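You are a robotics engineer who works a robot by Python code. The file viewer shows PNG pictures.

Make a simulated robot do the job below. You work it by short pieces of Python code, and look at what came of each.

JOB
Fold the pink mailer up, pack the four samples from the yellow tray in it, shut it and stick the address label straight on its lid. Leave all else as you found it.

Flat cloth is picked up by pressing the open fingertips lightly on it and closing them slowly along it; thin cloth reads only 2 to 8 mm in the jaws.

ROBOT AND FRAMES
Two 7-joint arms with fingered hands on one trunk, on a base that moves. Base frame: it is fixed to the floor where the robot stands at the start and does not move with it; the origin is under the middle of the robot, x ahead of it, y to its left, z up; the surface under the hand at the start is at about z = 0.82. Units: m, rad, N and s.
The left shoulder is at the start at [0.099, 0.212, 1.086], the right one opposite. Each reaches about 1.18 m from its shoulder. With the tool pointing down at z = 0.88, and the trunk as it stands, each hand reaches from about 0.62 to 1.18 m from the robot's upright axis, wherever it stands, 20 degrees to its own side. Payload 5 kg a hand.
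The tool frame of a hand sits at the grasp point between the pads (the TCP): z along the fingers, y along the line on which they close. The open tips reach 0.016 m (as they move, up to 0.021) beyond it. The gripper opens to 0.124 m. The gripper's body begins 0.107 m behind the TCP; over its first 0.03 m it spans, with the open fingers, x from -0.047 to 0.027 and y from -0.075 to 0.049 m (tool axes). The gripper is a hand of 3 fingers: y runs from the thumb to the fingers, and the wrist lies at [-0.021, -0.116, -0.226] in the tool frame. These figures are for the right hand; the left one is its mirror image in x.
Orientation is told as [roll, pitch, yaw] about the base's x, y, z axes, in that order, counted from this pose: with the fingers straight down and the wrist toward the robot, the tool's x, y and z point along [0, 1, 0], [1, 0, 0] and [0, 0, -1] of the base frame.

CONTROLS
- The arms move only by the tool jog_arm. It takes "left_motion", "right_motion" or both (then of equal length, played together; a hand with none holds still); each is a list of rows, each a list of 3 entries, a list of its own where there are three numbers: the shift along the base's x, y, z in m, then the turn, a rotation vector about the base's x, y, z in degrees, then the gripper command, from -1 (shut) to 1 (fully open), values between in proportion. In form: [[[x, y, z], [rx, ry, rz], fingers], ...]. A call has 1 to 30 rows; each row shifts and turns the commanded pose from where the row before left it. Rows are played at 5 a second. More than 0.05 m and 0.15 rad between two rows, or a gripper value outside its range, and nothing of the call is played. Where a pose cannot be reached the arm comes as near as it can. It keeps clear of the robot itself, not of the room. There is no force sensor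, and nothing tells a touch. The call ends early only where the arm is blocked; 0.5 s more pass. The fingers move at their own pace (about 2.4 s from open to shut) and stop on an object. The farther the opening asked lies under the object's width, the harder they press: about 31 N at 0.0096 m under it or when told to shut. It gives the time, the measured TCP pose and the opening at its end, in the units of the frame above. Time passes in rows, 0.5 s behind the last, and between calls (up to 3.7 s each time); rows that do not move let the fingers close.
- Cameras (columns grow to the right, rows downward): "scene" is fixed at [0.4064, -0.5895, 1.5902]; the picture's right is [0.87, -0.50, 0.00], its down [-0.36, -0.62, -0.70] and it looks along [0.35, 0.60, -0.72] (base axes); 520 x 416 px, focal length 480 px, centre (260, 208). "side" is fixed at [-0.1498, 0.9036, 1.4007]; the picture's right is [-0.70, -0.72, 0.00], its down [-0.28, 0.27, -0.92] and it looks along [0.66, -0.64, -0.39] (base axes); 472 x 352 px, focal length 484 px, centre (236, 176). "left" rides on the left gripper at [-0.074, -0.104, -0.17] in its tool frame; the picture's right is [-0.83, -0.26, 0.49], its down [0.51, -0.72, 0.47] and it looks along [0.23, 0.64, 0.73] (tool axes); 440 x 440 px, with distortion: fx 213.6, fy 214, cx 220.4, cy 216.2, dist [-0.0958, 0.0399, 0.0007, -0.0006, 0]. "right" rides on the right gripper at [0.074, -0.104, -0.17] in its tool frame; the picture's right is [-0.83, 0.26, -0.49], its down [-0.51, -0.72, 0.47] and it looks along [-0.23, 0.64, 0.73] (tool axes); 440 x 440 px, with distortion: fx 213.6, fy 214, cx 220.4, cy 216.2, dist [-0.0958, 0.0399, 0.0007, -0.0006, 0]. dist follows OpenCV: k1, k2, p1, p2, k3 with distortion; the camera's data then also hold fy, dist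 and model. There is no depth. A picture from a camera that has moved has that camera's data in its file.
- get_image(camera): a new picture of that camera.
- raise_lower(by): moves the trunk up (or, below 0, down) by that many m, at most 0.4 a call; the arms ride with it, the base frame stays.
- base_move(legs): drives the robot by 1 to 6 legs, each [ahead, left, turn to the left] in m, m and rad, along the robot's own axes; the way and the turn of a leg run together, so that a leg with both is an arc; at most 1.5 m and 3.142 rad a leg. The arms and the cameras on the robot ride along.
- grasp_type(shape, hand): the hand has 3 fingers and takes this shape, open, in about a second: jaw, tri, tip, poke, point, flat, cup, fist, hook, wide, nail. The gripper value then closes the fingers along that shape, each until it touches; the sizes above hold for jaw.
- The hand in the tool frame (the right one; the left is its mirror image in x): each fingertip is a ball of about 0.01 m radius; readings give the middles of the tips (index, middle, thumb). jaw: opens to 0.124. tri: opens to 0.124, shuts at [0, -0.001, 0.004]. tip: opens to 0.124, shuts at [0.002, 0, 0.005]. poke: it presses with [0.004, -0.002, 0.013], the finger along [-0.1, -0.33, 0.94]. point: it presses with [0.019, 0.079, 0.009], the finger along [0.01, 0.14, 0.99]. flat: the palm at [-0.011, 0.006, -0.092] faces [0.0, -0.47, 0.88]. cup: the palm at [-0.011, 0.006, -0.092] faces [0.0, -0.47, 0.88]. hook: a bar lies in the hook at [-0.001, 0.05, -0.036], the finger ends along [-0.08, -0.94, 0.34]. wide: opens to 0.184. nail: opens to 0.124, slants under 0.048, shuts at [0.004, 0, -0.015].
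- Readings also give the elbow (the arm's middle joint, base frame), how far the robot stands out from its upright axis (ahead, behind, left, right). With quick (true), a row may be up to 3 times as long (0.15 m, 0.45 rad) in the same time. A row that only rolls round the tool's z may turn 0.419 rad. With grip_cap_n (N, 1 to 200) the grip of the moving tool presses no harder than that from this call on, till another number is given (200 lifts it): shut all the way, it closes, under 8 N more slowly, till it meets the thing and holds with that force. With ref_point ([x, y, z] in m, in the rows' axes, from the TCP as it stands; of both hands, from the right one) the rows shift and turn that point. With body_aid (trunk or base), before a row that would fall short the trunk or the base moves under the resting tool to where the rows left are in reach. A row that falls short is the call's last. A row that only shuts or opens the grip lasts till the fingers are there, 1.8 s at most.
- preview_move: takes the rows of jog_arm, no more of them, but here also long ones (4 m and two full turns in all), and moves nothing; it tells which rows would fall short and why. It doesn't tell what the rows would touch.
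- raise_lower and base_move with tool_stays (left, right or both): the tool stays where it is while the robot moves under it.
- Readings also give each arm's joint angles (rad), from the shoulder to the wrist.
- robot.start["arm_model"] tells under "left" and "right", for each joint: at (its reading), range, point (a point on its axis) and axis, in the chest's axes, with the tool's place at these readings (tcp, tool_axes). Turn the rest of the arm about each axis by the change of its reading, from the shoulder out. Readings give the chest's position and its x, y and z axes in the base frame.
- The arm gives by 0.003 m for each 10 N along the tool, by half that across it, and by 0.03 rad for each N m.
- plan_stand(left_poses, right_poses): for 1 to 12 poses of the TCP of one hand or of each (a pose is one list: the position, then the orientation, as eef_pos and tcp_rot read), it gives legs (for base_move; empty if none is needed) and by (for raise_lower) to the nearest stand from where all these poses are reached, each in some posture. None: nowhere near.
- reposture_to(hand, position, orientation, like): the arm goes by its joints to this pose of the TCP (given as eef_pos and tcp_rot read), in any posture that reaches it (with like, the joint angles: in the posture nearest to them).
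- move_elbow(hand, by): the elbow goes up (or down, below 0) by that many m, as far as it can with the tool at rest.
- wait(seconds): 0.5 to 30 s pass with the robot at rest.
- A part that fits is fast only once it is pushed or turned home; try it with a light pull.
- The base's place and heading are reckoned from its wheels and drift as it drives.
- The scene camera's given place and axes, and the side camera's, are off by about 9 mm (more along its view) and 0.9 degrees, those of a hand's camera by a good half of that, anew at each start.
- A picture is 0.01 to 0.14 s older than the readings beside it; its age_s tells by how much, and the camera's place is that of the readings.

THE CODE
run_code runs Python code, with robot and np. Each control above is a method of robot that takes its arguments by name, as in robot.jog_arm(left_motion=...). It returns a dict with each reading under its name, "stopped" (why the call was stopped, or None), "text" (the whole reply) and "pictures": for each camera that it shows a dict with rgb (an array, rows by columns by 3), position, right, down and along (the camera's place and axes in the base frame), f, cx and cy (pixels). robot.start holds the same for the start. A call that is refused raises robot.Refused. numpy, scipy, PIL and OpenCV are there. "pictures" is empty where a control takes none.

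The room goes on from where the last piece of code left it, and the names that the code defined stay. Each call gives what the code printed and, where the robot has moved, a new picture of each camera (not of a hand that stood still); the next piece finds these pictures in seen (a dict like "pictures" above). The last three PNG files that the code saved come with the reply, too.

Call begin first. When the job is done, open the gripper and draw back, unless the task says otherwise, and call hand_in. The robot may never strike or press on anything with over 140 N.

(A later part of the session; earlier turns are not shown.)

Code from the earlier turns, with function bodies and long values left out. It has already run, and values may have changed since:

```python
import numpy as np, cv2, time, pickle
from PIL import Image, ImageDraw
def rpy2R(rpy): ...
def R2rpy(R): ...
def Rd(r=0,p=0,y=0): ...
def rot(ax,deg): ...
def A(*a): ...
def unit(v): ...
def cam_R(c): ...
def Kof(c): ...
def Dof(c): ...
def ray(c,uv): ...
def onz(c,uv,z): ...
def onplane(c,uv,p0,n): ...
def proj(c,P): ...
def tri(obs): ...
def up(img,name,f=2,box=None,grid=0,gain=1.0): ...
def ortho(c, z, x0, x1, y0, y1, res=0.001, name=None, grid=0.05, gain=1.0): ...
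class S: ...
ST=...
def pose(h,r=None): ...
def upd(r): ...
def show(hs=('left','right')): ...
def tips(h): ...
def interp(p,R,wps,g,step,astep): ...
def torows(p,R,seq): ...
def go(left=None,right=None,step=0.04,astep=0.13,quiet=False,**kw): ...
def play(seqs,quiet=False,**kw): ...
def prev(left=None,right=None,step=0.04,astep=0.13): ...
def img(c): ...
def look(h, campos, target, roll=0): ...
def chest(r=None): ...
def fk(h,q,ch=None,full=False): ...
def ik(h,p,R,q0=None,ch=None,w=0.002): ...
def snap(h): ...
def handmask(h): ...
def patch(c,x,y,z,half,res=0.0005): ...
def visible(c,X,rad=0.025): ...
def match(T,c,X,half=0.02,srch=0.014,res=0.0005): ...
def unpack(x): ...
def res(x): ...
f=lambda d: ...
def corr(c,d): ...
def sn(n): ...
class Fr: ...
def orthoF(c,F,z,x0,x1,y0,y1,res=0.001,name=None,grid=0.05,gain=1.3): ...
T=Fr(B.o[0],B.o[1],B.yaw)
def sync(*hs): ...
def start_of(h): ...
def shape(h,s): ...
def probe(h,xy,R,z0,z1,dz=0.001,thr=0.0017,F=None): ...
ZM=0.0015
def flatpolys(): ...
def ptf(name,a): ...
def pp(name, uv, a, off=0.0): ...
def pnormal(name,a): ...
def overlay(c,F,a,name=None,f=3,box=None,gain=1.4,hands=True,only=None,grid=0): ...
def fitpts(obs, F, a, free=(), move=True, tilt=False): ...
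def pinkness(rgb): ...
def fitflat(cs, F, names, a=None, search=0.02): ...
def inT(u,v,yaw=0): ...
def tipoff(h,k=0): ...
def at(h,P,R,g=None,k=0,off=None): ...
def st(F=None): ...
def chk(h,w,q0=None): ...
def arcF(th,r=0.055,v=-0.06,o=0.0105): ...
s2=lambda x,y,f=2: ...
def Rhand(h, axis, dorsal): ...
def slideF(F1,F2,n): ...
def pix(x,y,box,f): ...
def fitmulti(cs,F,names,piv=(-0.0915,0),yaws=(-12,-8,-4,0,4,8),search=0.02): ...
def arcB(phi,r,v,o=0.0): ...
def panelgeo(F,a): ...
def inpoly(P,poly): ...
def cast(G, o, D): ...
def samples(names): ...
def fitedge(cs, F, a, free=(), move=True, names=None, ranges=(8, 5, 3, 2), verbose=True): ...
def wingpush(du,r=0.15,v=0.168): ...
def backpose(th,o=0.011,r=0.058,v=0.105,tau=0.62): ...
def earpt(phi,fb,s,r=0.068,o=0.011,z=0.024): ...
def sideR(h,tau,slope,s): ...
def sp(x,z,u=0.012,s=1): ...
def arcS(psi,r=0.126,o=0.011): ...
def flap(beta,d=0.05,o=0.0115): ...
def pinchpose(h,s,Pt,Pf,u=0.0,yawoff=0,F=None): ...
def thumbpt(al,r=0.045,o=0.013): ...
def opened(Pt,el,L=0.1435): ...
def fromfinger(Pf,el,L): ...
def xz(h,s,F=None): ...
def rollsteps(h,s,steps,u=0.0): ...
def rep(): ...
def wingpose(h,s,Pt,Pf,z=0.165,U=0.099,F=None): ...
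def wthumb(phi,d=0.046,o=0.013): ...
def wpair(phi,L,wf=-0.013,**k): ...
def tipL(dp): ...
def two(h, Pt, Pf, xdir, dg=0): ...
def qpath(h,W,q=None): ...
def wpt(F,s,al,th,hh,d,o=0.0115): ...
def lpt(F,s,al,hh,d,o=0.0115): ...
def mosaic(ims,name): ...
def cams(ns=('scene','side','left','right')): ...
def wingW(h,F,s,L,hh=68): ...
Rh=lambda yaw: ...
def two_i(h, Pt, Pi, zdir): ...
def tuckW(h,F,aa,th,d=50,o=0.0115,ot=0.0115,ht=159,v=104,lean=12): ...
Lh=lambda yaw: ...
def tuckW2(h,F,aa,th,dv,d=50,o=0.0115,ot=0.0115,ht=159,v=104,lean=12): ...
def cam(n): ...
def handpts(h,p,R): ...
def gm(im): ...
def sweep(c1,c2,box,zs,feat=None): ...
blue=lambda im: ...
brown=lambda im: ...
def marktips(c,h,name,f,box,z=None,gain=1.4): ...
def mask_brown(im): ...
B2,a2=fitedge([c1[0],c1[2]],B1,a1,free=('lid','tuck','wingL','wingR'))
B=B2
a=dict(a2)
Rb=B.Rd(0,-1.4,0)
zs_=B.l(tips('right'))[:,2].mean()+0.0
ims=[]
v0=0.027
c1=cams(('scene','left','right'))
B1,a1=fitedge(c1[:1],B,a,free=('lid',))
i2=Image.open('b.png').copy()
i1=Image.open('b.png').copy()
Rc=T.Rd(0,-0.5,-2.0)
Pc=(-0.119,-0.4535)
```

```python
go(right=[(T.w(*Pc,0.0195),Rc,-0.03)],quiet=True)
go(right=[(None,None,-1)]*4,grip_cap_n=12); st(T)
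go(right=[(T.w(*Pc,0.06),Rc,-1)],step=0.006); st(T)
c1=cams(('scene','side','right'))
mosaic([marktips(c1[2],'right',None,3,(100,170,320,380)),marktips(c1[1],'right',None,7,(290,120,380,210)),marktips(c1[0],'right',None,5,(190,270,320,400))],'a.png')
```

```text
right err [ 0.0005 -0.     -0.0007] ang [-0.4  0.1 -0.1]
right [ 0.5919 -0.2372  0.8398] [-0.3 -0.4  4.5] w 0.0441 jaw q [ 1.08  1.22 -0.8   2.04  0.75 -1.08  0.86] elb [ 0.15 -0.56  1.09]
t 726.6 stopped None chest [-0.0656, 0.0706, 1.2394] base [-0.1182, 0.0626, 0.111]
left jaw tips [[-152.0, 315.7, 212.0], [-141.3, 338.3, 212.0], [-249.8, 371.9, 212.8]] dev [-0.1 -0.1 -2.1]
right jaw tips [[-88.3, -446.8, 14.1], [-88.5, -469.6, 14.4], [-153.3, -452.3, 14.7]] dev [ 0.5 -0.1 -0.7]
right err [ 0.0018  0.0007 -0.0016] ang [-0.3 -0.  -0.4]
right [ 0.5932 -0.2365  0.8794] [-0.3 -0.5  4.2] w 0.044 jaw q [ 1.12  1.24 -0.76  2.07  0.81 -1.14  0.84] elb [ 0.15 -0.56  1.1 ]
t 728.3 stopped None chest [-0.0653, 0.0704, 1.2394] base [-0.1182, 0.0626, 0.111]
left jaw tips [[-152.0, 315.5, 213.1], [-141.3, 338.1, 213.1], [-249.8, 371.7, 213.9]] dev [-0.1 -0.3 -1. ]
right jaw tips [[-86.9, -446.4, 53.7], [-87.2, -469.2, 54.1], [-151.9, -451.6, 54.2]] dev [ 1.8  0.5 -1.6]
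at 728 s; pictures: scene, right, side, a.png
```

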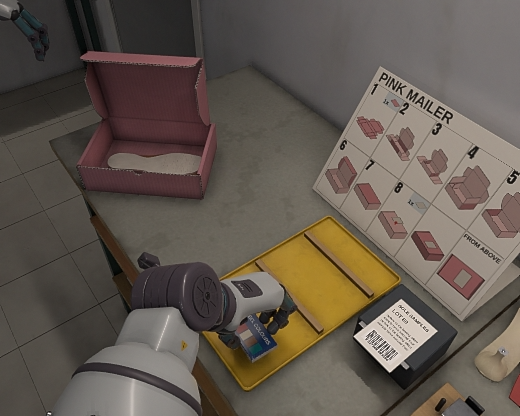

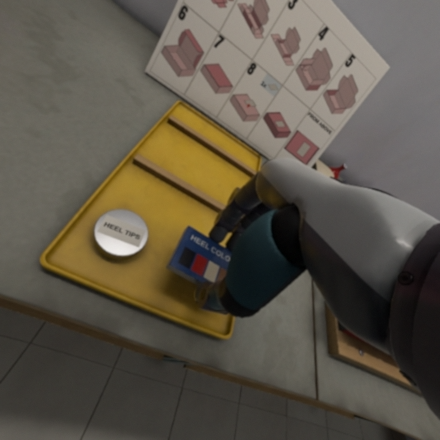

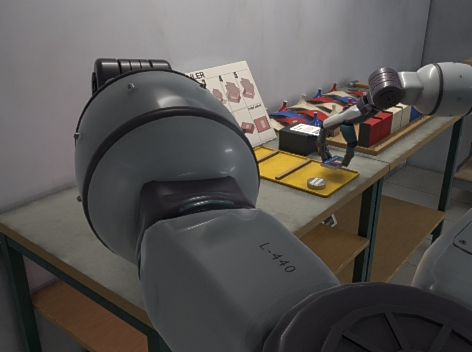

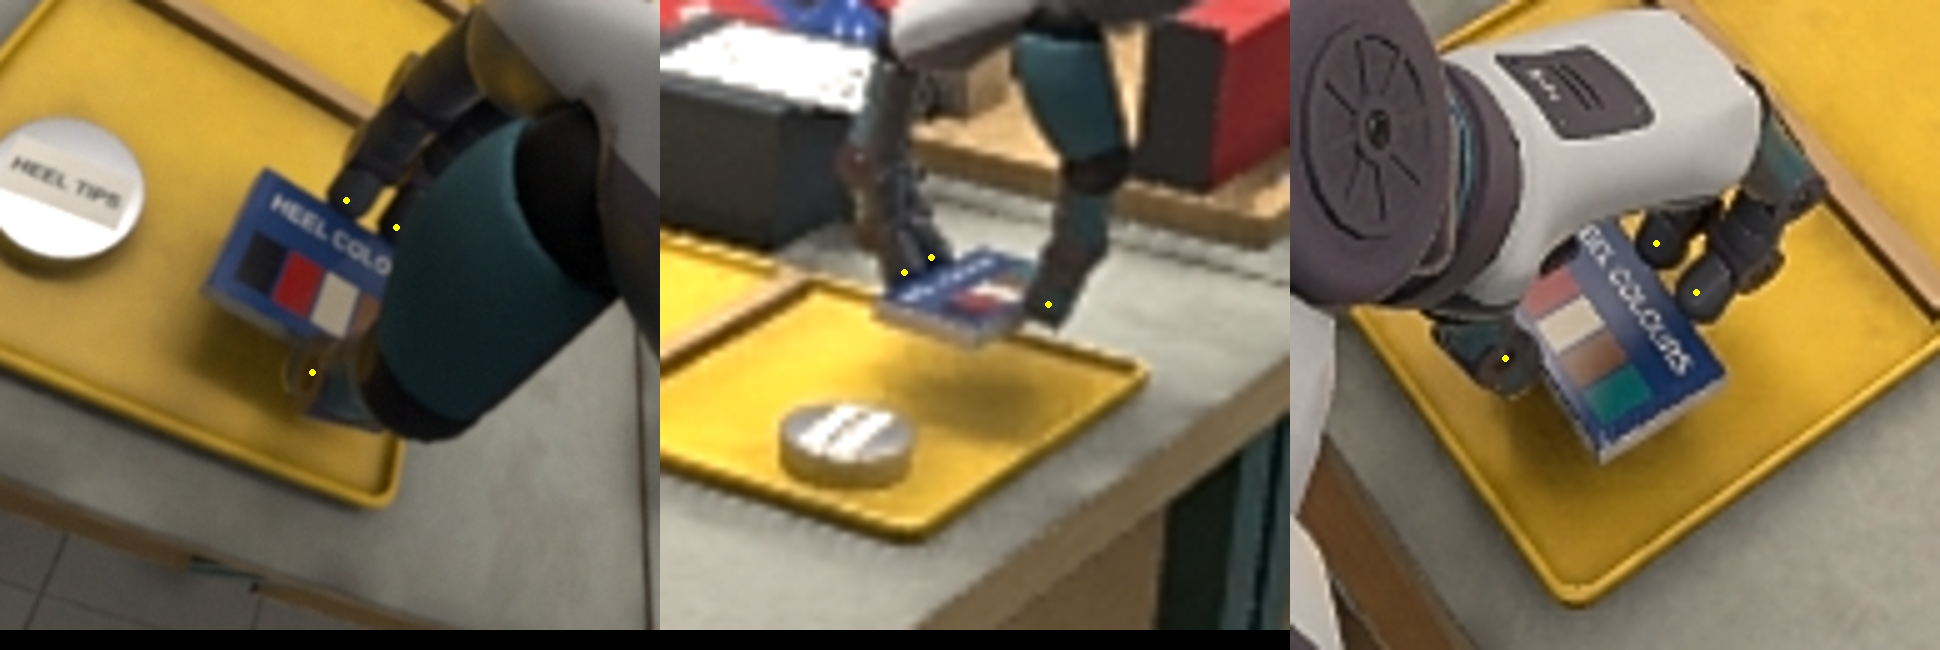

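```python
B=B1; Rb=B.Rd(0,-0.5,0); v0=-0.045
go(right=[(T.w(-0.11,-0.42,0.11),Rc,-1),(T.w(-0.10,-0.2,0.118),T.Rd(0,0,30),-1),(B.w(-0.09,v0,0.118),Rb,-1)],step=0.02,astep=0.08)
if ST.r['right_width']>0.035:
    go(right=[(B.w(-0.03,v0,0.112),Rb,-1),(B.w(-0.012,v0,0.085),Rb,-1),(B.w(-0.002,v0,0.06),Rb,-1)],step=0.012,quiet=True)
    go(right=[(B.w(0.005,v0,0.042),Rb,-1),(B.w(0.005,v0,0.029),Rb,-1)],step=0.006); st(B)
    go(right=[(None,None,-0.07)]*3,quiet=True); st(B)
    go(right=[(B.w(0.002,v0,0.055),Rb,-0.07),(B.w(-0.025,v0,0.115),Rb,-0.07),(B.w(-0.13,-0.08,0.14),Rb,0.1)],step=0.02,quiet=True)
    Rt=T.Rd(0,-0.5,6); Pt_=(-0.1125,-0.3565)
    go(right=[(T.w(-0.12,-0.30,0.13),T.Rd(0,0,20),0.1),(T.w(*Pt_,0.10),Rt,0.1),(T.w(*Pt_,0.045),Rt,0.1)],step=0.025,astep=0.1); st(T)
    c1=cams(('scene','left','right'))
    B1,a1=fitedge(c1[:1],B,a,free=('lid',))
    orthoF(c1[0],B1,0.02,-0.11,0.11,-0.15,0.15,0.0005,'b.png',grid=0.02,gain=1.5); i2=Image.open('b.png').copy()
    orthoF(c1[2],T,0.018,-0.2,-0.04,-0.44,-0.28,0.0004,'b.png',grid=0.02,gain=1.3); i1=Image.open('b.png').copy()
    mosaic([i2,i1,marktips(c1[2],'right',None,2,(60,130,320,400),0.014)],'b.png')
```

```text
right err [ 0.0004 -0.001  -0.0005] ang [ 0.5  0.  -0.1]
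right [0.6022 0.1795 0.9385] [ 0.3 -0.9 54.6] w 0.044 jaw q [ 1.51  0.52 -1.    1.84  1.   -1.29  0.25] elb [ 0.37 -0.31  1.02]
t 733.9 stopped None chest [-0.0651, 0.0703, 1.2379] base [-0.1182, 0.0626, 0.111]
right err [ 0.0022 -0.0001 -0.0006] ang [ 0.  -0.4 -0. ]
right [0.6589 0.2579 0.8494] [-0.3 -0.7 54.7] w 0.044 jaw q [ 1.49  0.34 -1.07  1.54  0.91 -1.15  0.16] elb [ 0.38 -0.22  0.99]
t 738.5 stopped None chest [-0.0649, 0.0708, 1.2372] base [-0.1182, 0.0626, 0.111]
left jaw tips [[113.9, 259.9, 213.0], [137.9, 266.9, 213.0], [90.5, 370.2, 213.8]] dev [-0.2 -0.1 -1.1]
right jaw tips [[36.1, -39.0, 23.8], [35.3, -62.3, 23.6], [-29.6, -47.1, 25.1]] dev [ 1.1 -1.8 -0.6]
left jaw tips [[113.8, 259.9, 213.0], [137.8, 267.0, 213.0], [90.4, 370.2, 213.8]] dev [-0.3 -0.1 -1.1]
right jaw tips [[44.6, -39.1, 24.2], [45.0, -62.3, 23.4], [-34.0, -47.5, 25.0]] dev [ 1.  -1.7 -0.3]
right err [ 0.0013 -0.0003  0.    ] ang [ 0.   0.2 -0. ]
right [ 0.5881 -0.1404  0.866 ] [ 0.1 -0.3 12.5] w 0.0658 jaw q [ 1.17  1.07 -0.81  2.09  0.76 -1.21  0.78] elb [ 0.2  -0.52  1.05]
t 746.4 stopped None chest [-0.0649, 0.0707, 1.2377] base [-0.1182, 0.0625, 0.111]
left jaw tips [[-152.1, 315.3, 213.2], [-141.3, 337.9, 213.2], [-249.8, 371.5, 214.0]] dev [-0.2 -0.5 -0.9]
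right jaw tips [[-69.7, -344.4, 40.1], [-65.5, -368.4, 40.7], [-154.9, -363.2, 41.9]] dev [ 1.2 -0.5  0. ]
T [-34.4  57.3] 48.19 {'lid': (3.5, 62)} n 460 med 0.35
at 746 s; pictures: scene, right, side, b.png
```

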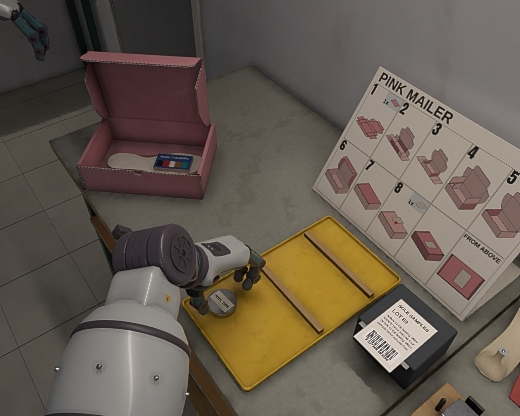

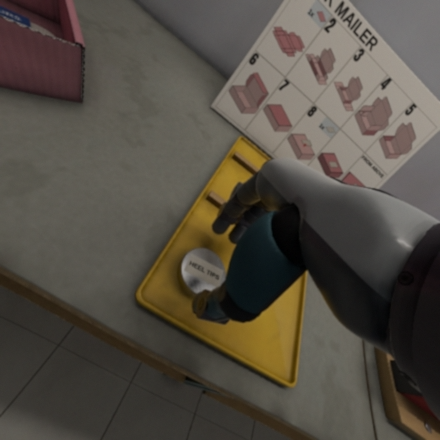

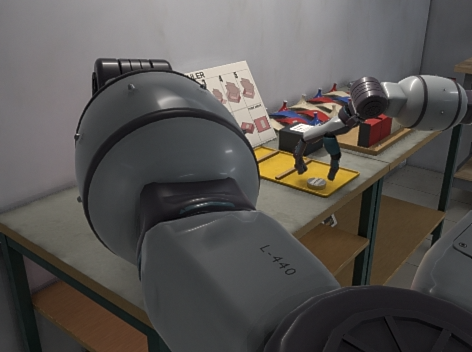

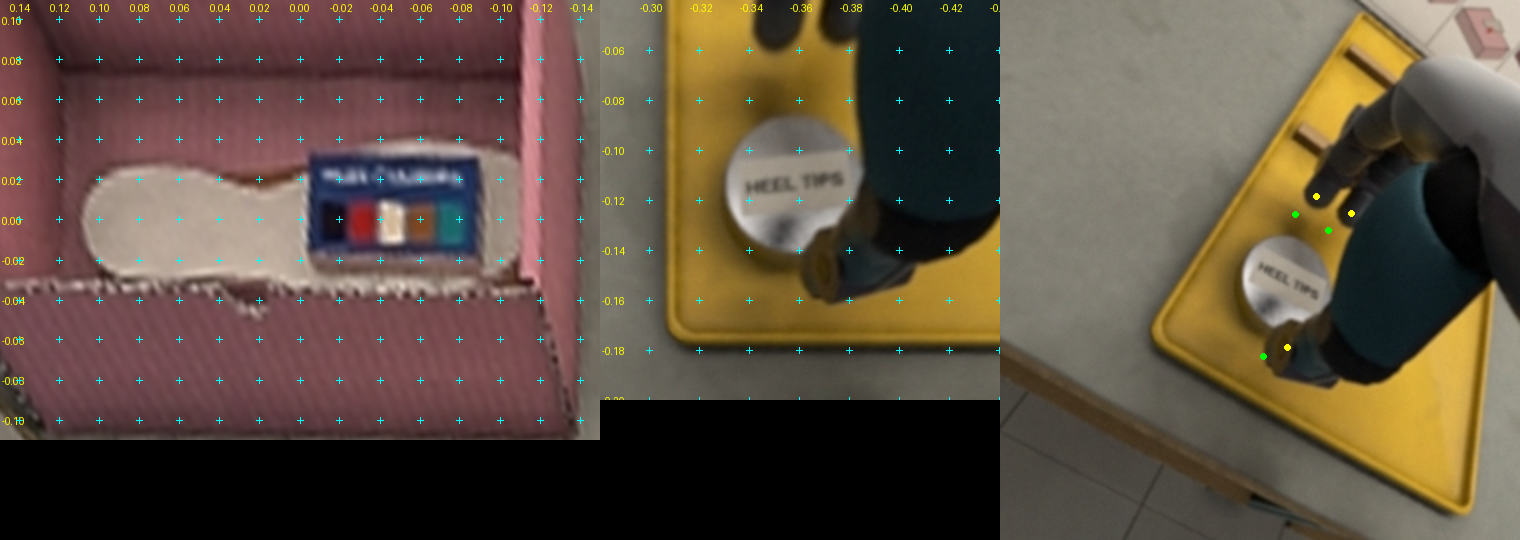

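```python
Pt_=(-0.1150,-0.3553); Rt=T.Rd(0,-1,6)
go(right=[(T.w(*Pt_,0.03),Rt,0.14),(T.w(*Pt_,0.0202),Rt,0.14)],step=0.006,quiet=True); st(T)
go(right=[(None,None,-1)]*4,grip_cap_n=12); st(T)
go(right=[(T.w(*Pt_,0.06),Rt,-1)],step=0.006); st(T)
c1=cams(('scene','side','right'))
mosaic([marktips(c1[2],'right',None,3,(100,170,320,380)),marktips(c1[1],'right',None,7,(270,120,360,210)),marktips(c1[0],'right',None,5,(160,230,290,360))],'a.png')
```

```text
left jaw tips [[-152.0, 315.5, 213.1], [-141.3, 338.1, 213.1], [-249.8, 371.7, 213.9]] dev [-0.1 -0.3 -1. ]
right jaw tips [[-69.5, -342.5, 15.2], [-67.0, -366.6, 15.2], [-160.0, -360.8, 15.1]] dev [ 1.   0.1 -0.5]
right err [ 0.001   0.0003 -0.0001] ang [ 0.  -0.2  0.1]
right [ 0.5852 -0.1389  0.8411] [ 0.  -1.2 12.7] w 0.0445 jaw q [ 1.13  1.08 -0.84  2.09  0.71 -1.17  0.8 ] elb [ 0.19 -0.53  1.04]
t 750.0 stopped None chest [-0.0651, 0.071, 1.2382] base [-0.1182, 0.0626, 0.111]
left jaw tips [[-152.1, 315.6, 213.0], [-141.4, 338.2, 213.0], [-249.9, 371.8, 213.8]] dev [-0.2 -0.2 -1.1]
right jaw tips [[-83.7, -343.2, 16.1], [-82.5, -366.5, 15.1], [-150.1, -358.9, 14.8]] dev [ 1.   0.2 -0.1]
right err [-0.0001  0.0013 -0.0001] ang [ 0.  -0.2  0.1]
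right [ 0.5841 -0.1379  0.8809] [ 0.  -1.2 12.7] w 0.0444 jaw q [ 1.18  1.09 -0.81  2.12  0.76 -1.23  0.79] elb [ 0.2  -0.53  1.06]
t 751.7 stopped None chest [-0.0651, 0.071, 1.2382] base [-0.1182, 0.0626, 0.111]
left jaw tips [[-152.0, 315.6, 213.1], [-141.3, 338.2, 213.1], [-249.8, 371.8, 213.9]] dev [-0.1 -0.2 -1. ]
right jaw tips [[-84.7, -342.1, 55.9], [-83.5, -365.3, 54.9], [-151.1, -357.8, 54.6]] dev [ 0.   1.3 -0.1]
at 752 s; pictures: scene, right, side, a.png
```

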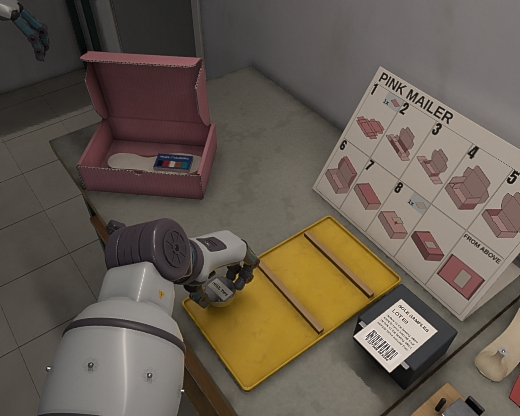

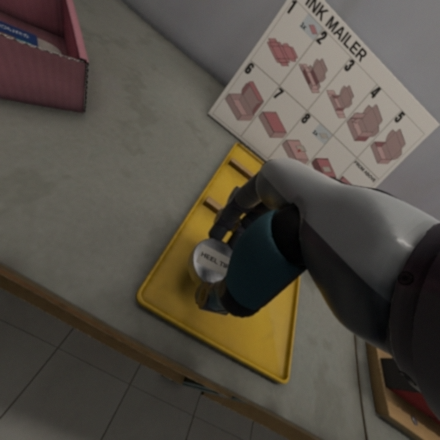

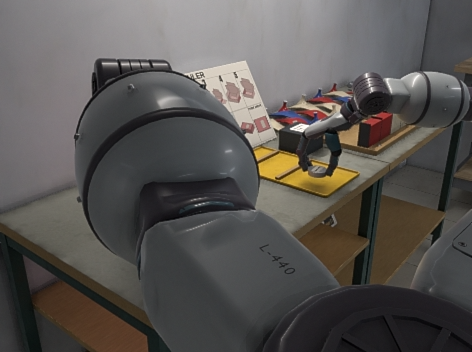

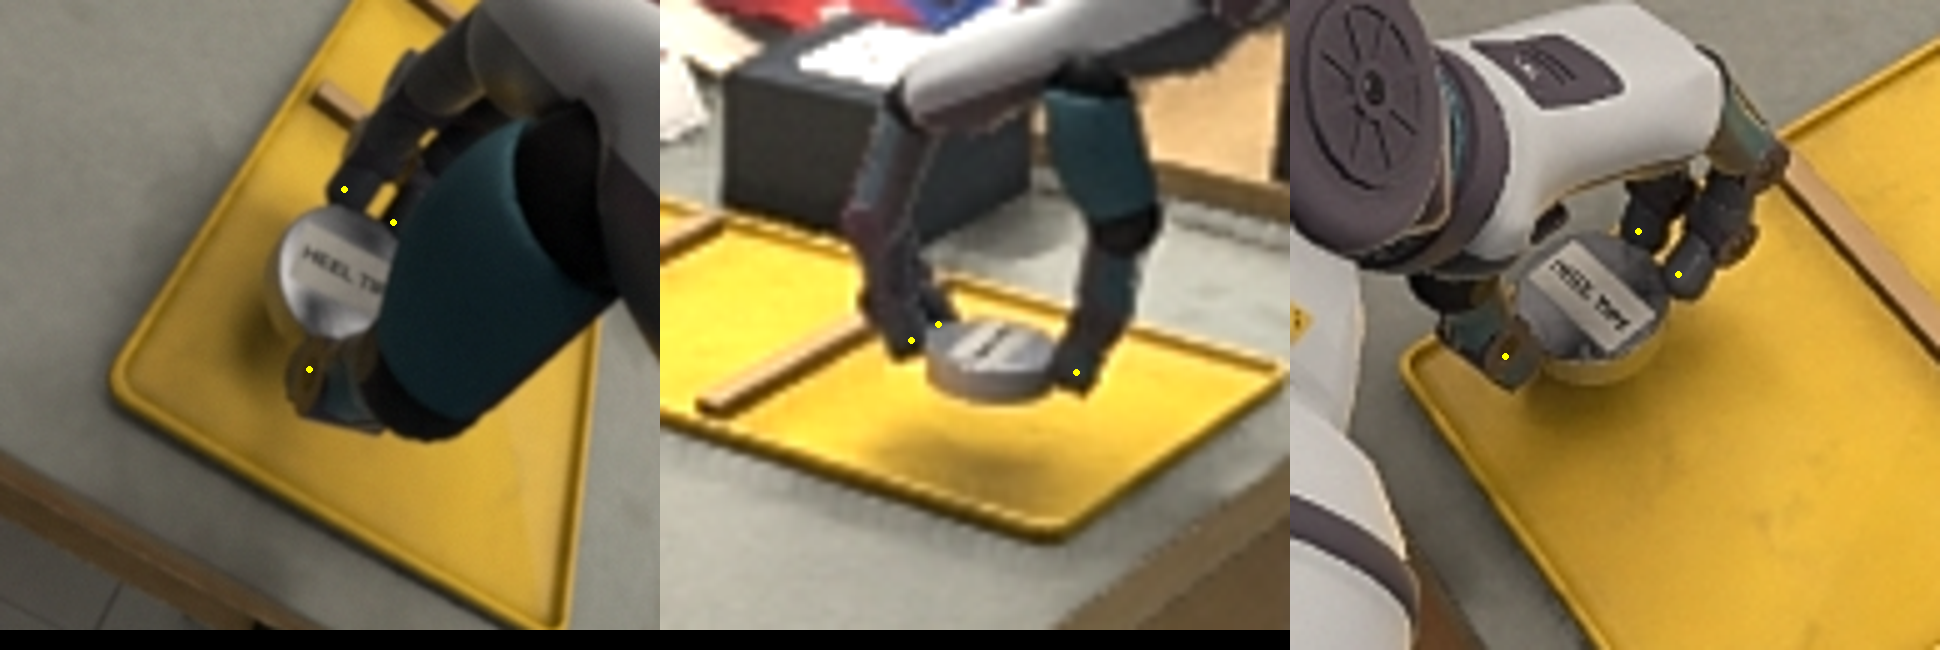

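```python
B=B1; Rb=B.Rd(0,-1,0); v0=0.066
go(right=[(T.w(-0.11,-0.33,0.11),Rt,-1),(T.w(-0.11,-0.15,0.12),T.Rd(0,0,30),-1),(B.w(-0.09,v0,0.12),Rb,-1)],step=0.02,astep=0.08)
if ST.r['right_width']>0.035:
    go(right=[(B.w(-0.03,v0,0.112),Rb,-1),(B.w(-0.012,v0,0.085),Rb,-1),(B.w(-0.002,v0,0.06),Rb,-1)],step=0.012,quiet=True)
    go(right=[(B.w(0.006,v0,0.042),Rb,-1),(B.w(0.006,v0,0.029),Rb,-1)],step=0.006); st(B)
    go(right=[(None,None,-0.03)]*3,quiet=True); st(B)
    go(right=[(B.w(0.003,v0,0.06),Rb,-0.03),(B.w(-0.025,v0,0.115),Rb,-0.03),(B.w(-0.09,-0.04,0.16),Rb,0.1)],step=0.02,quiet=True,grip_cap_n=200)
    cI=cam('right')
    go(right=[(T.w(-0.12,-0.25,0.17),T.Rd(0,0,45),0.1)],step=0.025)
    c1=cams(('scene','left','right'))
    B1,a1=fitedge([c1[0],c1[2]],B,a,free=('lid','tuck','wingL','wingR','front','back'))
    orthoF(c1[0],B1,0.011,-0.11,0.11,-0.15,0.15,0.0005,'b.png',grid=0.02,gain=1.5); i2=Image.open('b.png').copy()
    orthoF(cI,B1,0.011,-0.11,0.11,-0.15,0.15,0.0005,'b.png',grid=0.02,gain=1.5); i1=Image.open('b.png').copy()
    mosaic([i2,i1],'b.png')
```

```text
right err [ 0.0018 -0.0001  0.0006] ang [-0.  -0.1  0.1]
right [0.5131 0.2444 0.9416] [-0.1 -1.  54.8] w 0.0436 jaw q [ 1.49  0.44 -1.06  1.99  0.87 -1.38  0.45] elb [ 0.38 -0.27  1.  ]
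t 756.9 stopped None chest [-0.065, 0.0708, 1.2382] base [-0.1182, 0.0626, 0.111]
right err [0.0014 0.0007 0.0006] ang [ 0.  -0.1  0.3]
right [0.5681 0.3236 0.8506] [-0.1 -1.1 55. ] w 0.0445 jaw q [ 1.45  0.28 -1.14  1.69  0.77 -1.22  0.36] elb [ 0.38 -0.19  0.97]
t 761.6 stopped None chest [-0.0656, 0.0713, 1.2389] base [-0.1182, 0.0626, 0.111]
left jaw tips [[114.2, 259.9, 213.0], [138.1, 266.9, 213.0], [90.9, 370.2, 213.8]] dev [-0.2 -0.  -1.1]
right jaw tips [[39.6, 73.4, 25.6], [38.3, 50.2, 25.9], [-27.1, 64.4, 26.1]] dev [ 1.4 -0.8  0.6]
left jaw tips [[114.1, 259.8, 213.0], [138.1, 266.8, 213.0], [90.8, 370.1, 213.8]] dev [-0.3 -0.1 -1.1]
right jaw tips [[47.2, 74.2, 25.1], [47.1, 48.7, 25.2], [-33.4, 64.8, 24.3]] dev [ 1.3 -0.8  0.5]
right err [ 0.0021 -0.0003  0.0014] ang [0.2 0.1 0.2]
right [ 0.5693 -0.0354  0.9924] [ 0.2 -0.1 51.8] w 0.0681 jaw q [ 1.42  0.94 -0.8   2.05  1.26 -1.29  0.13] elb [ 0.27 -0.48  1.07]
t 768.5 stopped None chest [-0.066, 0.0708, 1.2391] base [-0.1183, 0.0625, 0.111]
T [-36.4  60.8] 48.05 {'lid': (4.6, 126), 'tuck': (75.1, 105), 'wingL': (96.7, 63), 'wingR': (96.6, 92), 'front': (84.4, 63), 'back': (88.7, 36)} n 696 med 0.48
at 768 s; pictures: scene, right, side, b.png
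```

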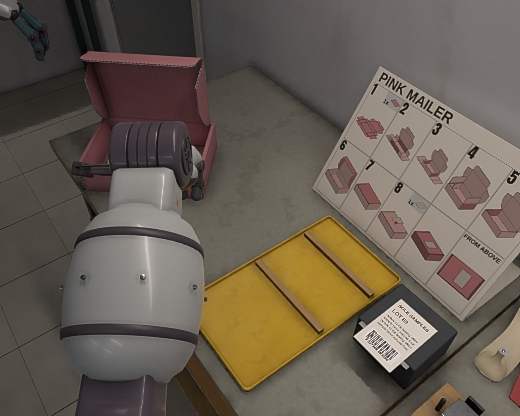

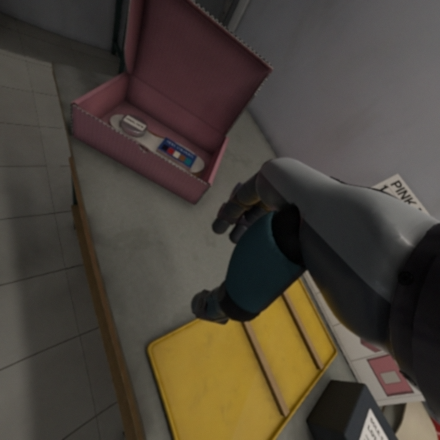

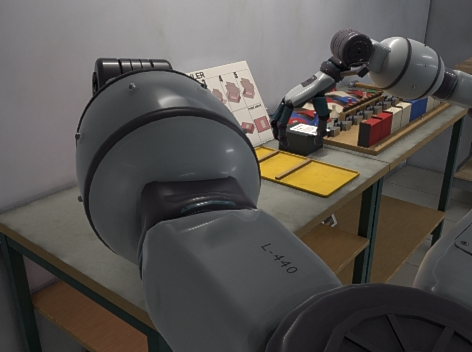

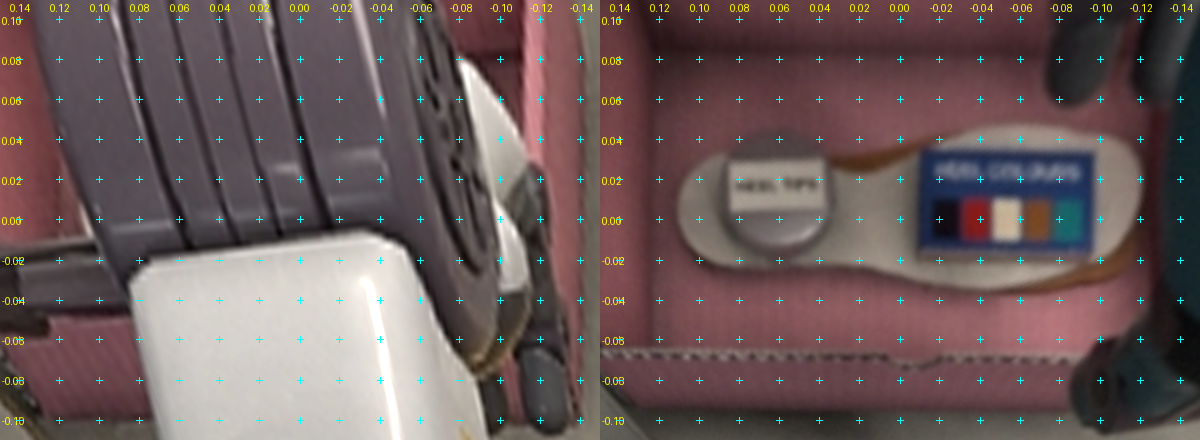

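```python
a=dict(a,lid=3.5,tuck=74,wingR=97,wingL=95.5,back=89,front=90.5); print(B,T.l(B.o),B.yaw-T.yaw)
src='''
def closepose(F,phi,th,d,pitch,half=0.033,v=0.0,ot=0.0115):
    aa=dict(a,lid=180-a['back']-phi,tuck=th)
    Pt=F.w(pp('tuck',(344+d,v),aa,off=-ot)); R=F.Rd(0,pitch,0); g=float(np.clip((half-0.041)/0.031,-1,1))
    p=Pt-R@A(0,-half,0.004)
    Pf=F.l(p+R@A(0,half,0.005)); Rl,tl=ptf('lid',aa); loc=Rl.T@(Pf-tl)
    tip=pp('tuck',(411,0),aa)
    return (p,R,g),dict(thumb=(F.l(Pt)*1000).round(0)[[0,2]].tolist(),fgap=round((ZM-loc[2])*1000-11.5,1),fh=round(loc[0]*1000-165),tip=(tip*1000).round(0)[[0,2]].tolist())
'''
exec(src); open('lib8.py','a').write(src)
CL=[(87,74,53,-15),(84,84,53,-15),(75,86,52,-16),(65,85,50,-18),(55,85,49,-20),(45,87,47,-23),(38,92,45,-27),(32,98,43,-30),(27,103,42,-33),(22,105,41,-35),(18,104,40,-36)]
WC=[]
for c in CL:
    w,i=closepose(B,*c); WC.append(w); print(c,i)
w0=WC[0]; appr=[(B.w(-0.14,-0.04,0.30),B.Rd(0,-15,0),w0[2]),(w0[0]+A(0,0,0.03),w0[1],w0[2])]
q=qpath('right',interp(*start_of('right'),appr,0,0.1,0.3)); q=qpath('right',WC,q)
Rs=B.R@rot([0,1,0],30)@Rd(0,0,-90); print(B.R.T@Rs)
ps=B.w(0.11,0,0.048)
for k,vv in {'cam':(-0.074,-0.104,-0.17),'wrist':(0.021,-0.116,-0.226),'index':(-0.009,0.071,0.004),'mid':(0.016,0.072,0.005),'thumb':(0,-0.072,0.002)}.items(): print(k,(B.l(ps+Rs@A(*vv))*1000).round(0))
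qpath('left',interp(*start_of('left'),[(B.w(0.17,0.20,0.20),Rs,1),(B.w(0.16,0.0,0.12),Rs,1),(ps,Rs,1)],1,0.1,0.3));
```

```text
Fr(0.6171,0.2799,54.75,0.8210) [-0.0344  0.0573  0.    ] 48.194594158412265
(87, 74, 53, -15) {'thumb': [34.0, 277.0], 'fgap': np.float64(5.5), 'fh': 217, 'tip': [18.0, 269.0]}
(84, 84, 53, -15) {'thumb': [21.0, 265.0], 'fgap': np.float64(2.3), 'fh': 205, 'tip': [7.0, 253.0]}
(75, 86, 52, -16) {'thumb': [-7.0, 249.0], 'fgap': np.float64(3.4), 'fh': 194, 'tip': [-19.0, 235.0]}
(65, 85, 50, -18) {'thumb': [-34.0, 231.0], 'fgap': np.float64(5.1), 'fh': 186, 'tip': [-46.0, 214.0]}
(55, 85, 49, -20) {'thumb': [-58.0, 207.0], 'fgap': np.float64(4.2), 'fh': 177, 'tip': [-68.0, 188.0]}
(45, 87, 47, -23) {'thumb': [-76.0, 179.0], 'fgap': np.float64(3.0), 'fh': 167, 'tip': [-84.0, 157.0]}
(38, 92, 45, -27) {'thumb': [-84.0, 156.0], 'fgap': np.float64(2.5), 'fh': 160, 'tip': [-88.0, 131.0]}
(32, 98, 43, -30) {'thumb': [-87.0, 135.0], 'fgap': np.float64(2.1), 'fh': 153, 'tip': [-86.0, 109.0]}
(27, 103, 42, -33) {'thumb': [-88.0, 118.0], 'fgap': np.float64(1.6), 'fh': 147, 'tip': [-83.0, 91.0]}
(22, 105, 41, -35) {'thumb': [-90.0, 103.0], 'fgap': np.float64(0.7), 'fh': 143, 'tip': [-81.0, 76.0]}
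(18, 104, 40, -36) {'thumb': [-92.0, 91.0], 'fgap': np.float64(-0.3), 'fh': 141, 'tip': [-82.0, 63.0]}
[-113. -191.  213.] [ 0. -5. 53.] -0.26 [ 1.48  0.85 -0.8   2.08  1.22 -1.29  0.21] 0.0
[-105. -132.  257.] [  0. -10.  54.] -0.26 [ 1.53  0.75 -0.8   2.08  1.17 -1.29  0.28] 0.0
[-98. -74. 300.] [ -0. -15.  55.] -0.26 [ 1.59  0.65 -0.81  2.06  1.12 -1.29  0.33] 0.0
[-62. -14. 306.] [  0. -15.  55.] -0.26 [ 1.65  0.51 -0.86  1.94  1.06 -1.29  0.34] 0.0
[-27.  46. 313.] [  0. -15.  55.] -0.26 [ 1.71  0.38 -0.91  1.79  1.01 -1.28  0.33] 0.0
[  9. 106. 319.] [  0. -15.  55.] -0.26 [ 1.76  0.25 -0.94  1.62  0.98 -1.25  0.31] 0.0
[  9. 106. 289.] [  0. -15.  55.] -0.26 [ 1.72  0.26 -0.96  1.63  0.95 -1.22  0.31] 0.0
[  0.  96. 277.] [  0. -15.  55.] -0.26 [ 1.69  0.29 -0.96  1.67  0.94 -1.21  0.32] 0.0
[-19.  75. 262.] [  0. -16.  55.] -0.26 [ 1.65  0.35 -0.95  1.76  0.93 -1.2   0.34] 0.0
[-37.  55. 245.] [  0. -18.  55.] -0.26 [ 1.59  0.41 -0.94  1.85  0.9  -1.16  0.35] 0.0
[-53.  36. 222.] [  0. -20.  55.] -0.26 [ 1.52  0.47 -0.93  1.93  0.86 -1.12  0.36] 0.0
[-66.  22. 195.] [  0. -23.  55.] -0.26 [ 1.44  0.52 -0.93  1.99  0.81 -1.04  0.37] 0.0
[-72.  15. 174.] [  0. -27.  55.] -0.26 [ 1.36  0.55 -0.91  2.02  0.75 -0.94  0.36] 0.0
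[-75.  12. 155.] [  0. -30.  55.] -0.26 [ 1.29  0.57 -0.91  2.03  0.7  -0.85  0.36] 0.0
[-76.  11. 140.] [ -0. -33.  55.] -0.26 [ 1.24  0.58 -0.9   2.03  0.65 -0.77  0.35] 0.0
[-78.   9. 125.] [  0. -35.  55.] -0.26 [ 1.19  0.59 -0.89  2.03  0.62 -0.71  0.34] 0.0
[-79.   7. 114.] [  0. -36.  55.] -0.26 [ 1.16  0.6  -0.89  2.03  0.6  -0.67  0.34] 0.0
[[ 0.866  0.    -0.5  ]
 [ 0.    -1.    -0.   ]
 [-0.5   -0.    -0.866]]
cam [131. 104. 232.]
wrist [241. 116. 233.]
index [100. -71.  49.]
mid [121. -72.  36.]
thumb [109.  72.  46.]
[-134.  333.  209.] [-15.   1. -27.] 1 [-0.22  1.84  0.58  1.82  2.17 -0.83 -0.31] 0.0
[-70. 317. 200.] [-30.   0. -35.] 1 [-0.61  2.03  0.82  1.44  2.67 -1.04 -0.68] 0.0
[-23. 270. 173.] [-30.   0. -35.] 1 [-0.72  2.16  0.87  1.35  2.73 -0.98 -0.7 ] 0.0
[ 25. 223. 147.] [-30.   0. -35.] 1 [-0.82  2.29  0.91  1.24  2.78 -0.95 -0.72] 0.0
[ 72. 177. 120.] [-30.   0. -35.] 1 [-0.91  2.43  0.95  1.08  2.83 -0.95 -0.74] 0.0
[ 39. 139.  48.] [-30.   0. -35.] 1 [-0.98  2.41  0.95  1.21  2.82 -0.79 -0.76] 0.0
at 768 s; pictures: none, as the robot has not moved
```

```python
r=upd(robot.move_elbow(hand='left',by=-0.2)); sync('left'); show(['left'])
WS=[(B.w(0.20,0.22,0.20),Rs,1),(B.w(0.18,0.0,0.13),Rs,1),(B.w(0.14,0.0,0.06),Rs,1),(ps,Rs,1)]
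q=qpath('left',interp(*start_of('left'),WS,1,0.1,0.3))
P,RR,pts=fk('left',q,full=True); print((B.l(pts)*1000).round(0))
```

```text
left [0.4206 0.5495 1.039 ] [  0.2   0.1 -18.9] w 0.0925 jaw q [ 0.72  1.04  0.21  2.14  1.28 -1.57  0.03] elb [-0.03  0.7   1.01]
t 770.7 stopped None chest [-0.0649, 0.0714, 1.2378] base [-0.1182, 0.0626, 0.111]
[-132.  350.  209.] [-15.   1. -27.] 1 [ 0.99  0.91  0.03  1.79  1.45 -1.68 -0.13] 0.0
[-65. 353. 200.] [-30.   0. -35.] 1 [ 1.24  0.77 -0.08  1.36  1.54 -1.83 -0.3 ] 0.0
[-15. 299. 177.] [-30.   0. -35.] 1 [ 1.31  0.67 -0.16  1.28  1.47 -1.77 -0.31] 0.0
[ 35. 245. 153.] [-30.   0. -35.] 1 [ 1.38  0.57 -0.24  1.17  1.39 -1.71 -0.34] 0.0
[ 86. 191. 130.] [-30.   0. -35.] 1 [ 1.46  0.47 -0.3   1.01  1.33 -1.64 -0.39] 0.0
[ 59. 162.  60.] [-30.   0. -35.] 1 [ 1.33  0.46 -0.3   1.12  1.31 -1.57 -0.38] 0.0
[ 39. 139.  48.] [-30.   0. -35.] 1 [ 1.26  0.46 -0.3   1.22  1.31 -1.55 -0.33] 0.0
[[-456.  508.  407.]
 [-394.  564.  407.]
 [-286.  538.  315.]
 [ -25.  452.  121.]
 [  75.  347.  137.]
 [ 241.  116.  233.]
 [ 219.   83.  195.]]
at 771 s; pictures: scene, side
```

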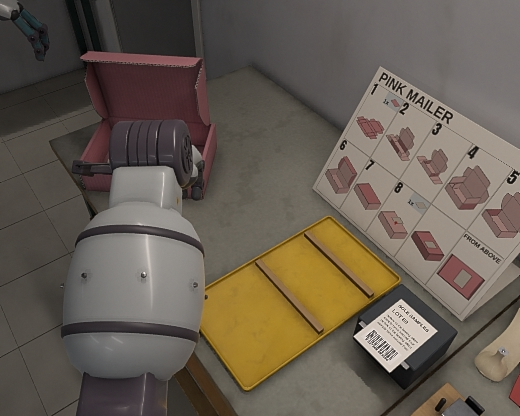

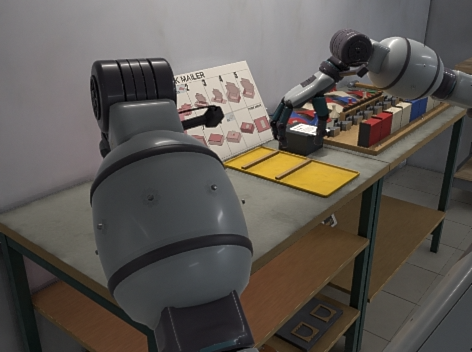

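```python
r=upd(robot.move_elbow(hand='left',by=0.07)); sync('left')
Rs=B.R@rot([0,0,1],3.6)@rot([0,1,0],30)@Rd(0,0,-90)
go(left=[(B.w(0.20,0.22,0.20),Rs,1),(B.w(0.18,0.0,0.13),Rs,1),(B.w(0.14,0.0,0.06),Rs,1),(B.w(0.121,0.0,0.048),Rs,1)],right=[(T.w(-0.10,-0.36,0.22),T.Rd(0,-5,55),-0.26)],step=0.025,astep=0.1)
c1=cams()
B1,a1=fitedge([c1[0],c1[3]],B,a,free=('lid','tuck','wingL','wingR','front','back'))
B2,a2=fitedge([c1[0],c1[2]],B,a,free=('lid','tuck','back'))
st(B)
mosaic([overlay(c1[0],B,a,None,3),overlay(c1[2],B,a,None,1.5,box=(0,0,440,440))],'a.png')
```

```text
left err [-0.001   0.0017  0.0001] ang [ 0.   0.1 -0.1]
right err [0.0013 0.0006 0.0004] ang [-0.1 -0.2 -0. ]
left [0.686  0.3804 0.8691] [-30.    0.1 -31.7] w 0.1178 jaw q [ 1.3   0.56 -0.46  1.23  1.44 -1.41 -0.26] elb [0.22 0.56 0.97]
right [ 0.6009 -0.1415  1.0414] [-0.2 -5.  61.5] w 0.0465 jaw q [ 1.4   1.09 -0.66  1.9   1.6  -1.24 -0.32] elb [ 0.23 -0.53  1.1 ]
t 776.5 stopped None chest [-0.0655, 0.072, 1.2392] base [-0.1182, 0.0626, 0.111]
T [-34.1  58.5] 47.81 {'lid': (-4.2, 108), 'tuck': (78.4, 98), 'wingL': (96.2, 77), 'wingR': (96.8, 84), 'front': (84.7, 87), 'back': (94.7, 60)} n 765 med 0.32
T [-34.7  61.9] 47.43 {'lid': (-0.3, 78), 'tuck': (76.9, 63), 'back': (92.4, 72)} n 519 med 0.55
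left jaw tips [[116.2, -69.7, 48.7], [138.2, -67.8, 35.7], [116.4, 74.2, 46.1]] dev [0.8 1.7 0.1]
right jaw tips [[-321.0, -217.7, 217.5], [-319.8, -241.5, 218.7], [-386.2, -233.3, 214.7]] dev [ 1.2 -0.7  0.4]
at 779 s; pictures: scene, right, left, side, a.png
```

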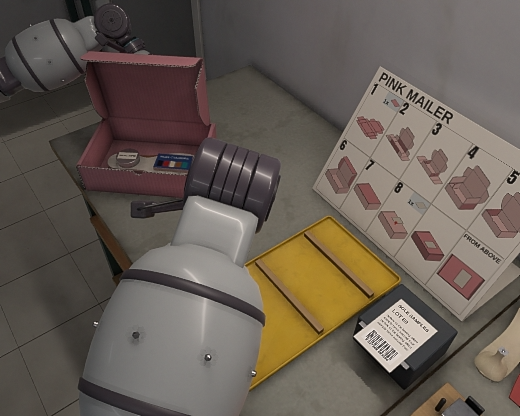

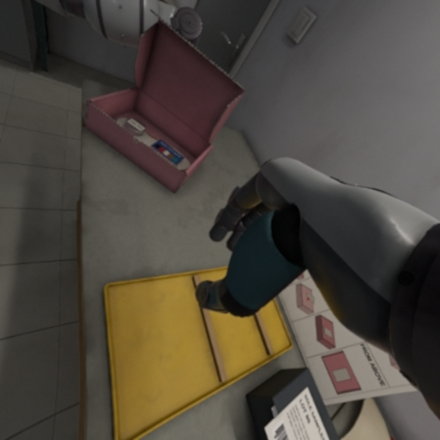

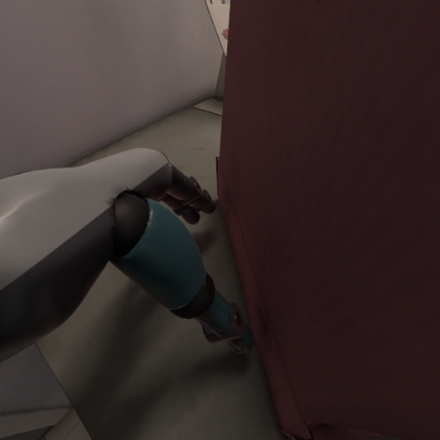

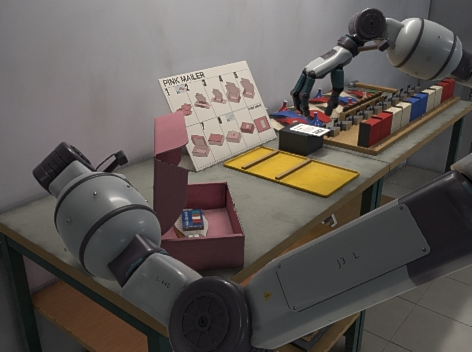

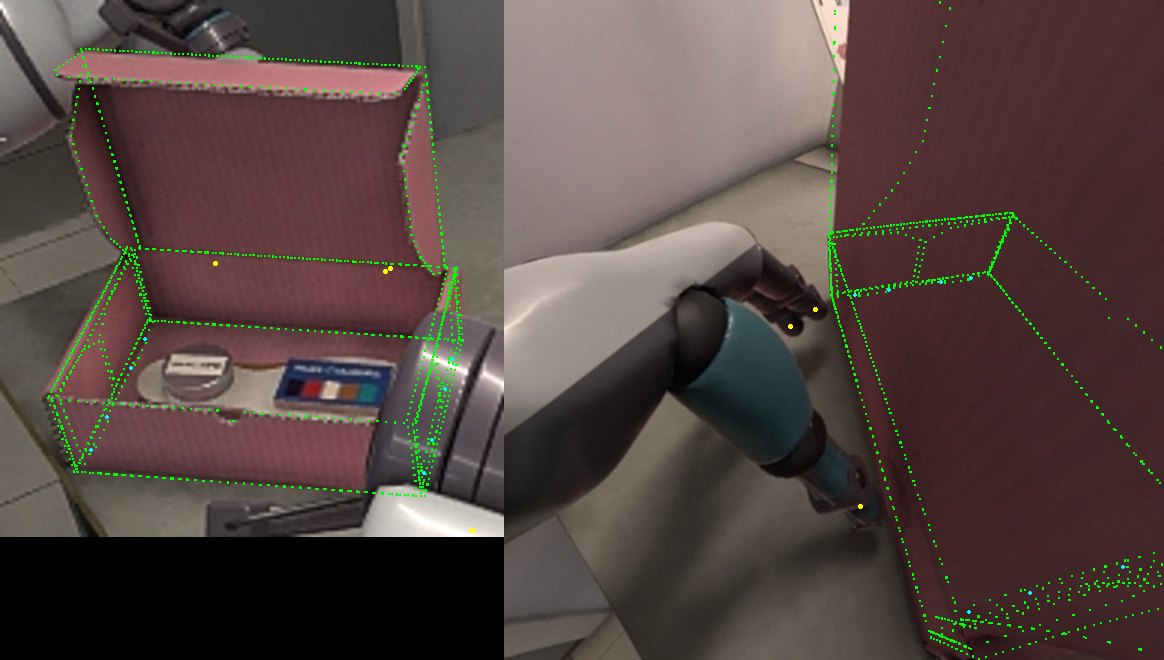

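```python
B1,a1=fitedge(c1[:2],B,a,free=('lid','tuck','front','back'))
B2,a2=fitedge([c1[0],c1[1],c1[3]],B,a,free=('lid','tuck','front','back'))
go(left=[(B.w(0.111,0.0,0.048),Rs,1)],step=0.004,quiet=True); st(B)
c1=cams()
B2,a2=fitedge([c1[0],c1[1],c1[3]],B,a,free=('lid','tuck','front','back'))
mosaic([overlay(c1[1],B2,a2,None,5),up(c1[2],None,3,(140,130,340,400),gain=2.5)],'a.png')
```

```text
T [-35.8  59.3] 47.51 {'lid': (4.5, 111), 'tuck': (72.3, 124), 'front': (91.8, 95), 'back': (89.5, 28)} n 705 med 0.46
T [-34.4  59.1] 47.59 {'lid': (4.3, 208), 'tuck': (73.5, 179), 'front': (90.8, 152), 'back': (89.8, 77)} n 1214 med 0.48
left jaw tips [[105.3, -71.3, 48.4], [127.4, -69.3, 35.4], [105.5, 72.7, 45.8]] dev [-0.1  0.2 -0.2]
right jaw tips [[-321.1, -217.6, 217.5], [-319.9, -241.4, 218.7], [-386.3, -233.2, 214.7]] dev [ 1.1 -0.6  0.4]
T [-34.4  59.2] 47.59 {'lid': (3.9, 171), 'tuck': (73.6, 178), 'front': (90.8, 152), 'back': (90.2, 59)} n 1143 med 0.48
at 783 s; pictures: scene, left, side, a.png
```

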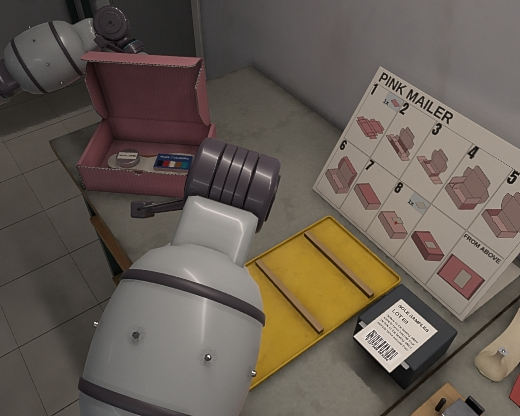

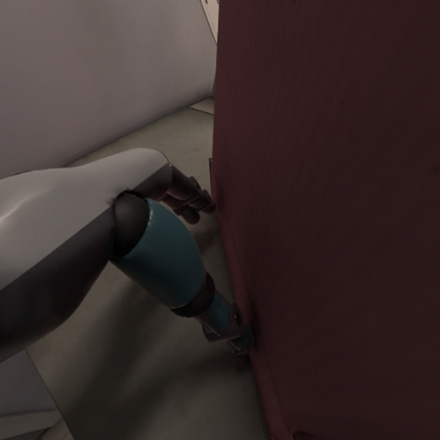

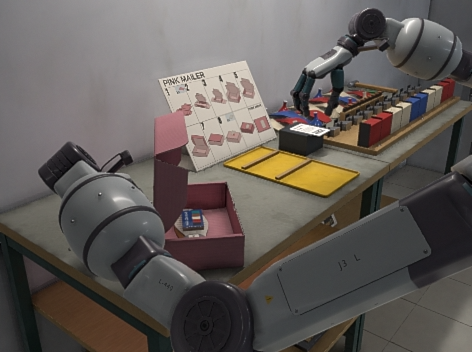

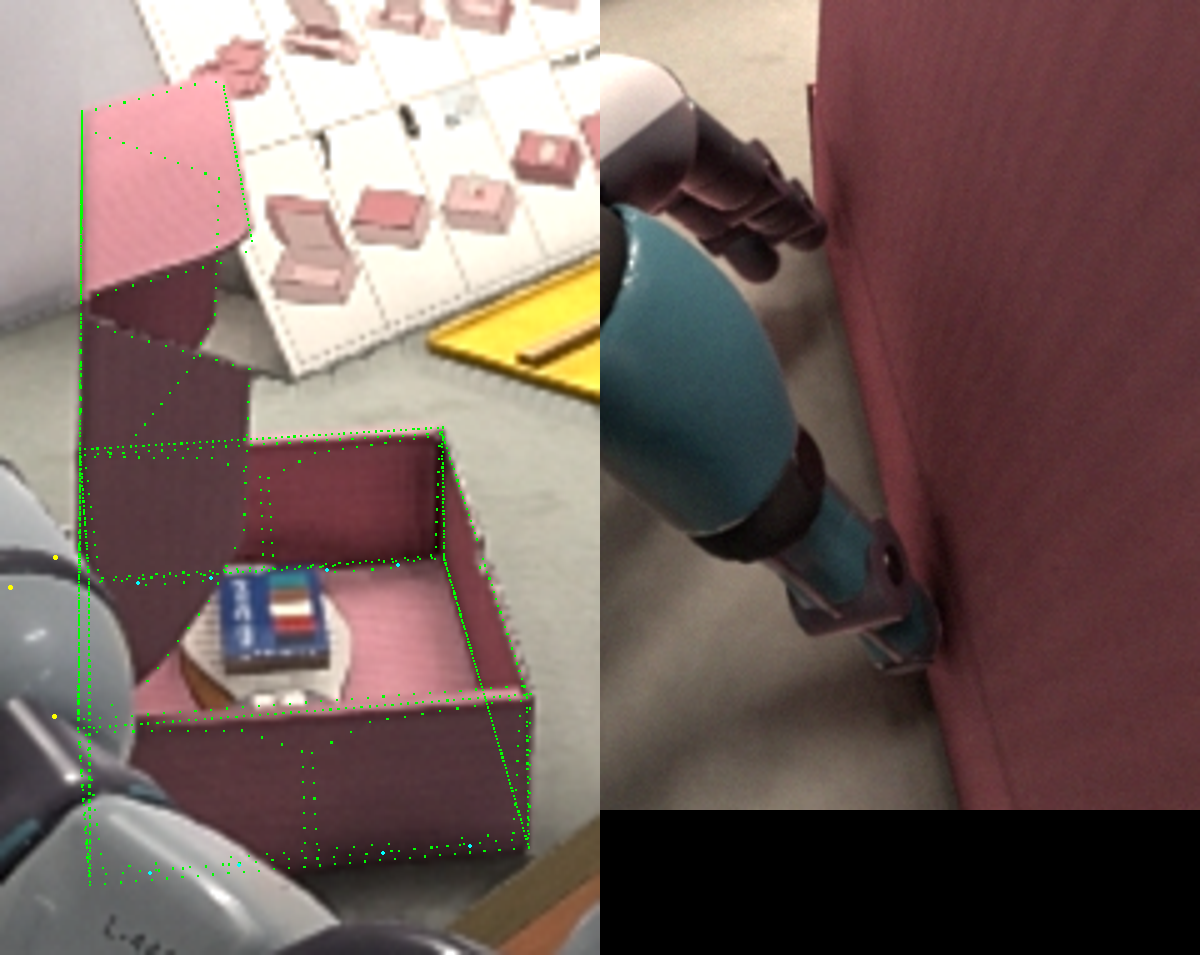

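```python
B=B2; a=dict(a2,back=89.7)
WC=[closepose(B,*c)[0] for c in CL]; w0=WC[0]
go(right=[(B.w(-0.14,-0.04,0.31),B.Rd(0,-15,0),w0[2]),(w0[0]+A(0,0,0.035),w0[1],w0[2]),(w0[0]+A(0,0,0.006),w0[1],w0[2])],step=0.025,astep=0.1,quiet=True)
go(right=WC[1:4],step=0.008,astep=0.05); st(B)
c1=cams(); B1,a1=fitedge([c1[0],c1[1],c1[3]],B,dict(a,lid=25,tuck=85),free=('lid','tuck','back','wingL','wingR'),ranges=(12,8,5,3,2))
mosaic([overlay(c1[0],B1,a1,None,3),overlay(c1[1],B1,a1,None,3),overlay(c1[3],B1,a1,None,1.5)],'a.png')
```

```text
right err [ 0.0004 -0.0001  0.0003] ang [-0.1  0.3 -0.2]
right [0.6147 0.278  1.0662] [  0.2 -17.7  53.9] w 0.0472 jaw q [ 1.6   0.41 -0.96  1.86  0.9  -1.17  0.38] elb [ 0.4  -0.26  1.05]
t 790.8 stopped None chest [-0.0672, 0.0708, 1.2384] base [-0.1182, 0.0625, 0.111]
left jaw tips [[104.4, -71.5, 48.8], [126.5, -69.3, 35.8], [103.1, 72.5, 46.2]] dev [-0.3  0.1  0.2]
right jaw tips [[29.2, 7.8, 249.9], [27.3, -16.0, 250.5], [-37.2, -0.2, 231.2]] dev [ 0.2 -0.4  0.3]
T [-34.6  57.2] 47.42 {'lid': (24.0, 113), 'tuck': (87.5, 96), 'back': (88.6, 38), 'wingL': (94.7, 30), 'wingR': (97.1, 77)} n 752 med 0.38
at 791 s; pictures: scene, right, side, a.png
```

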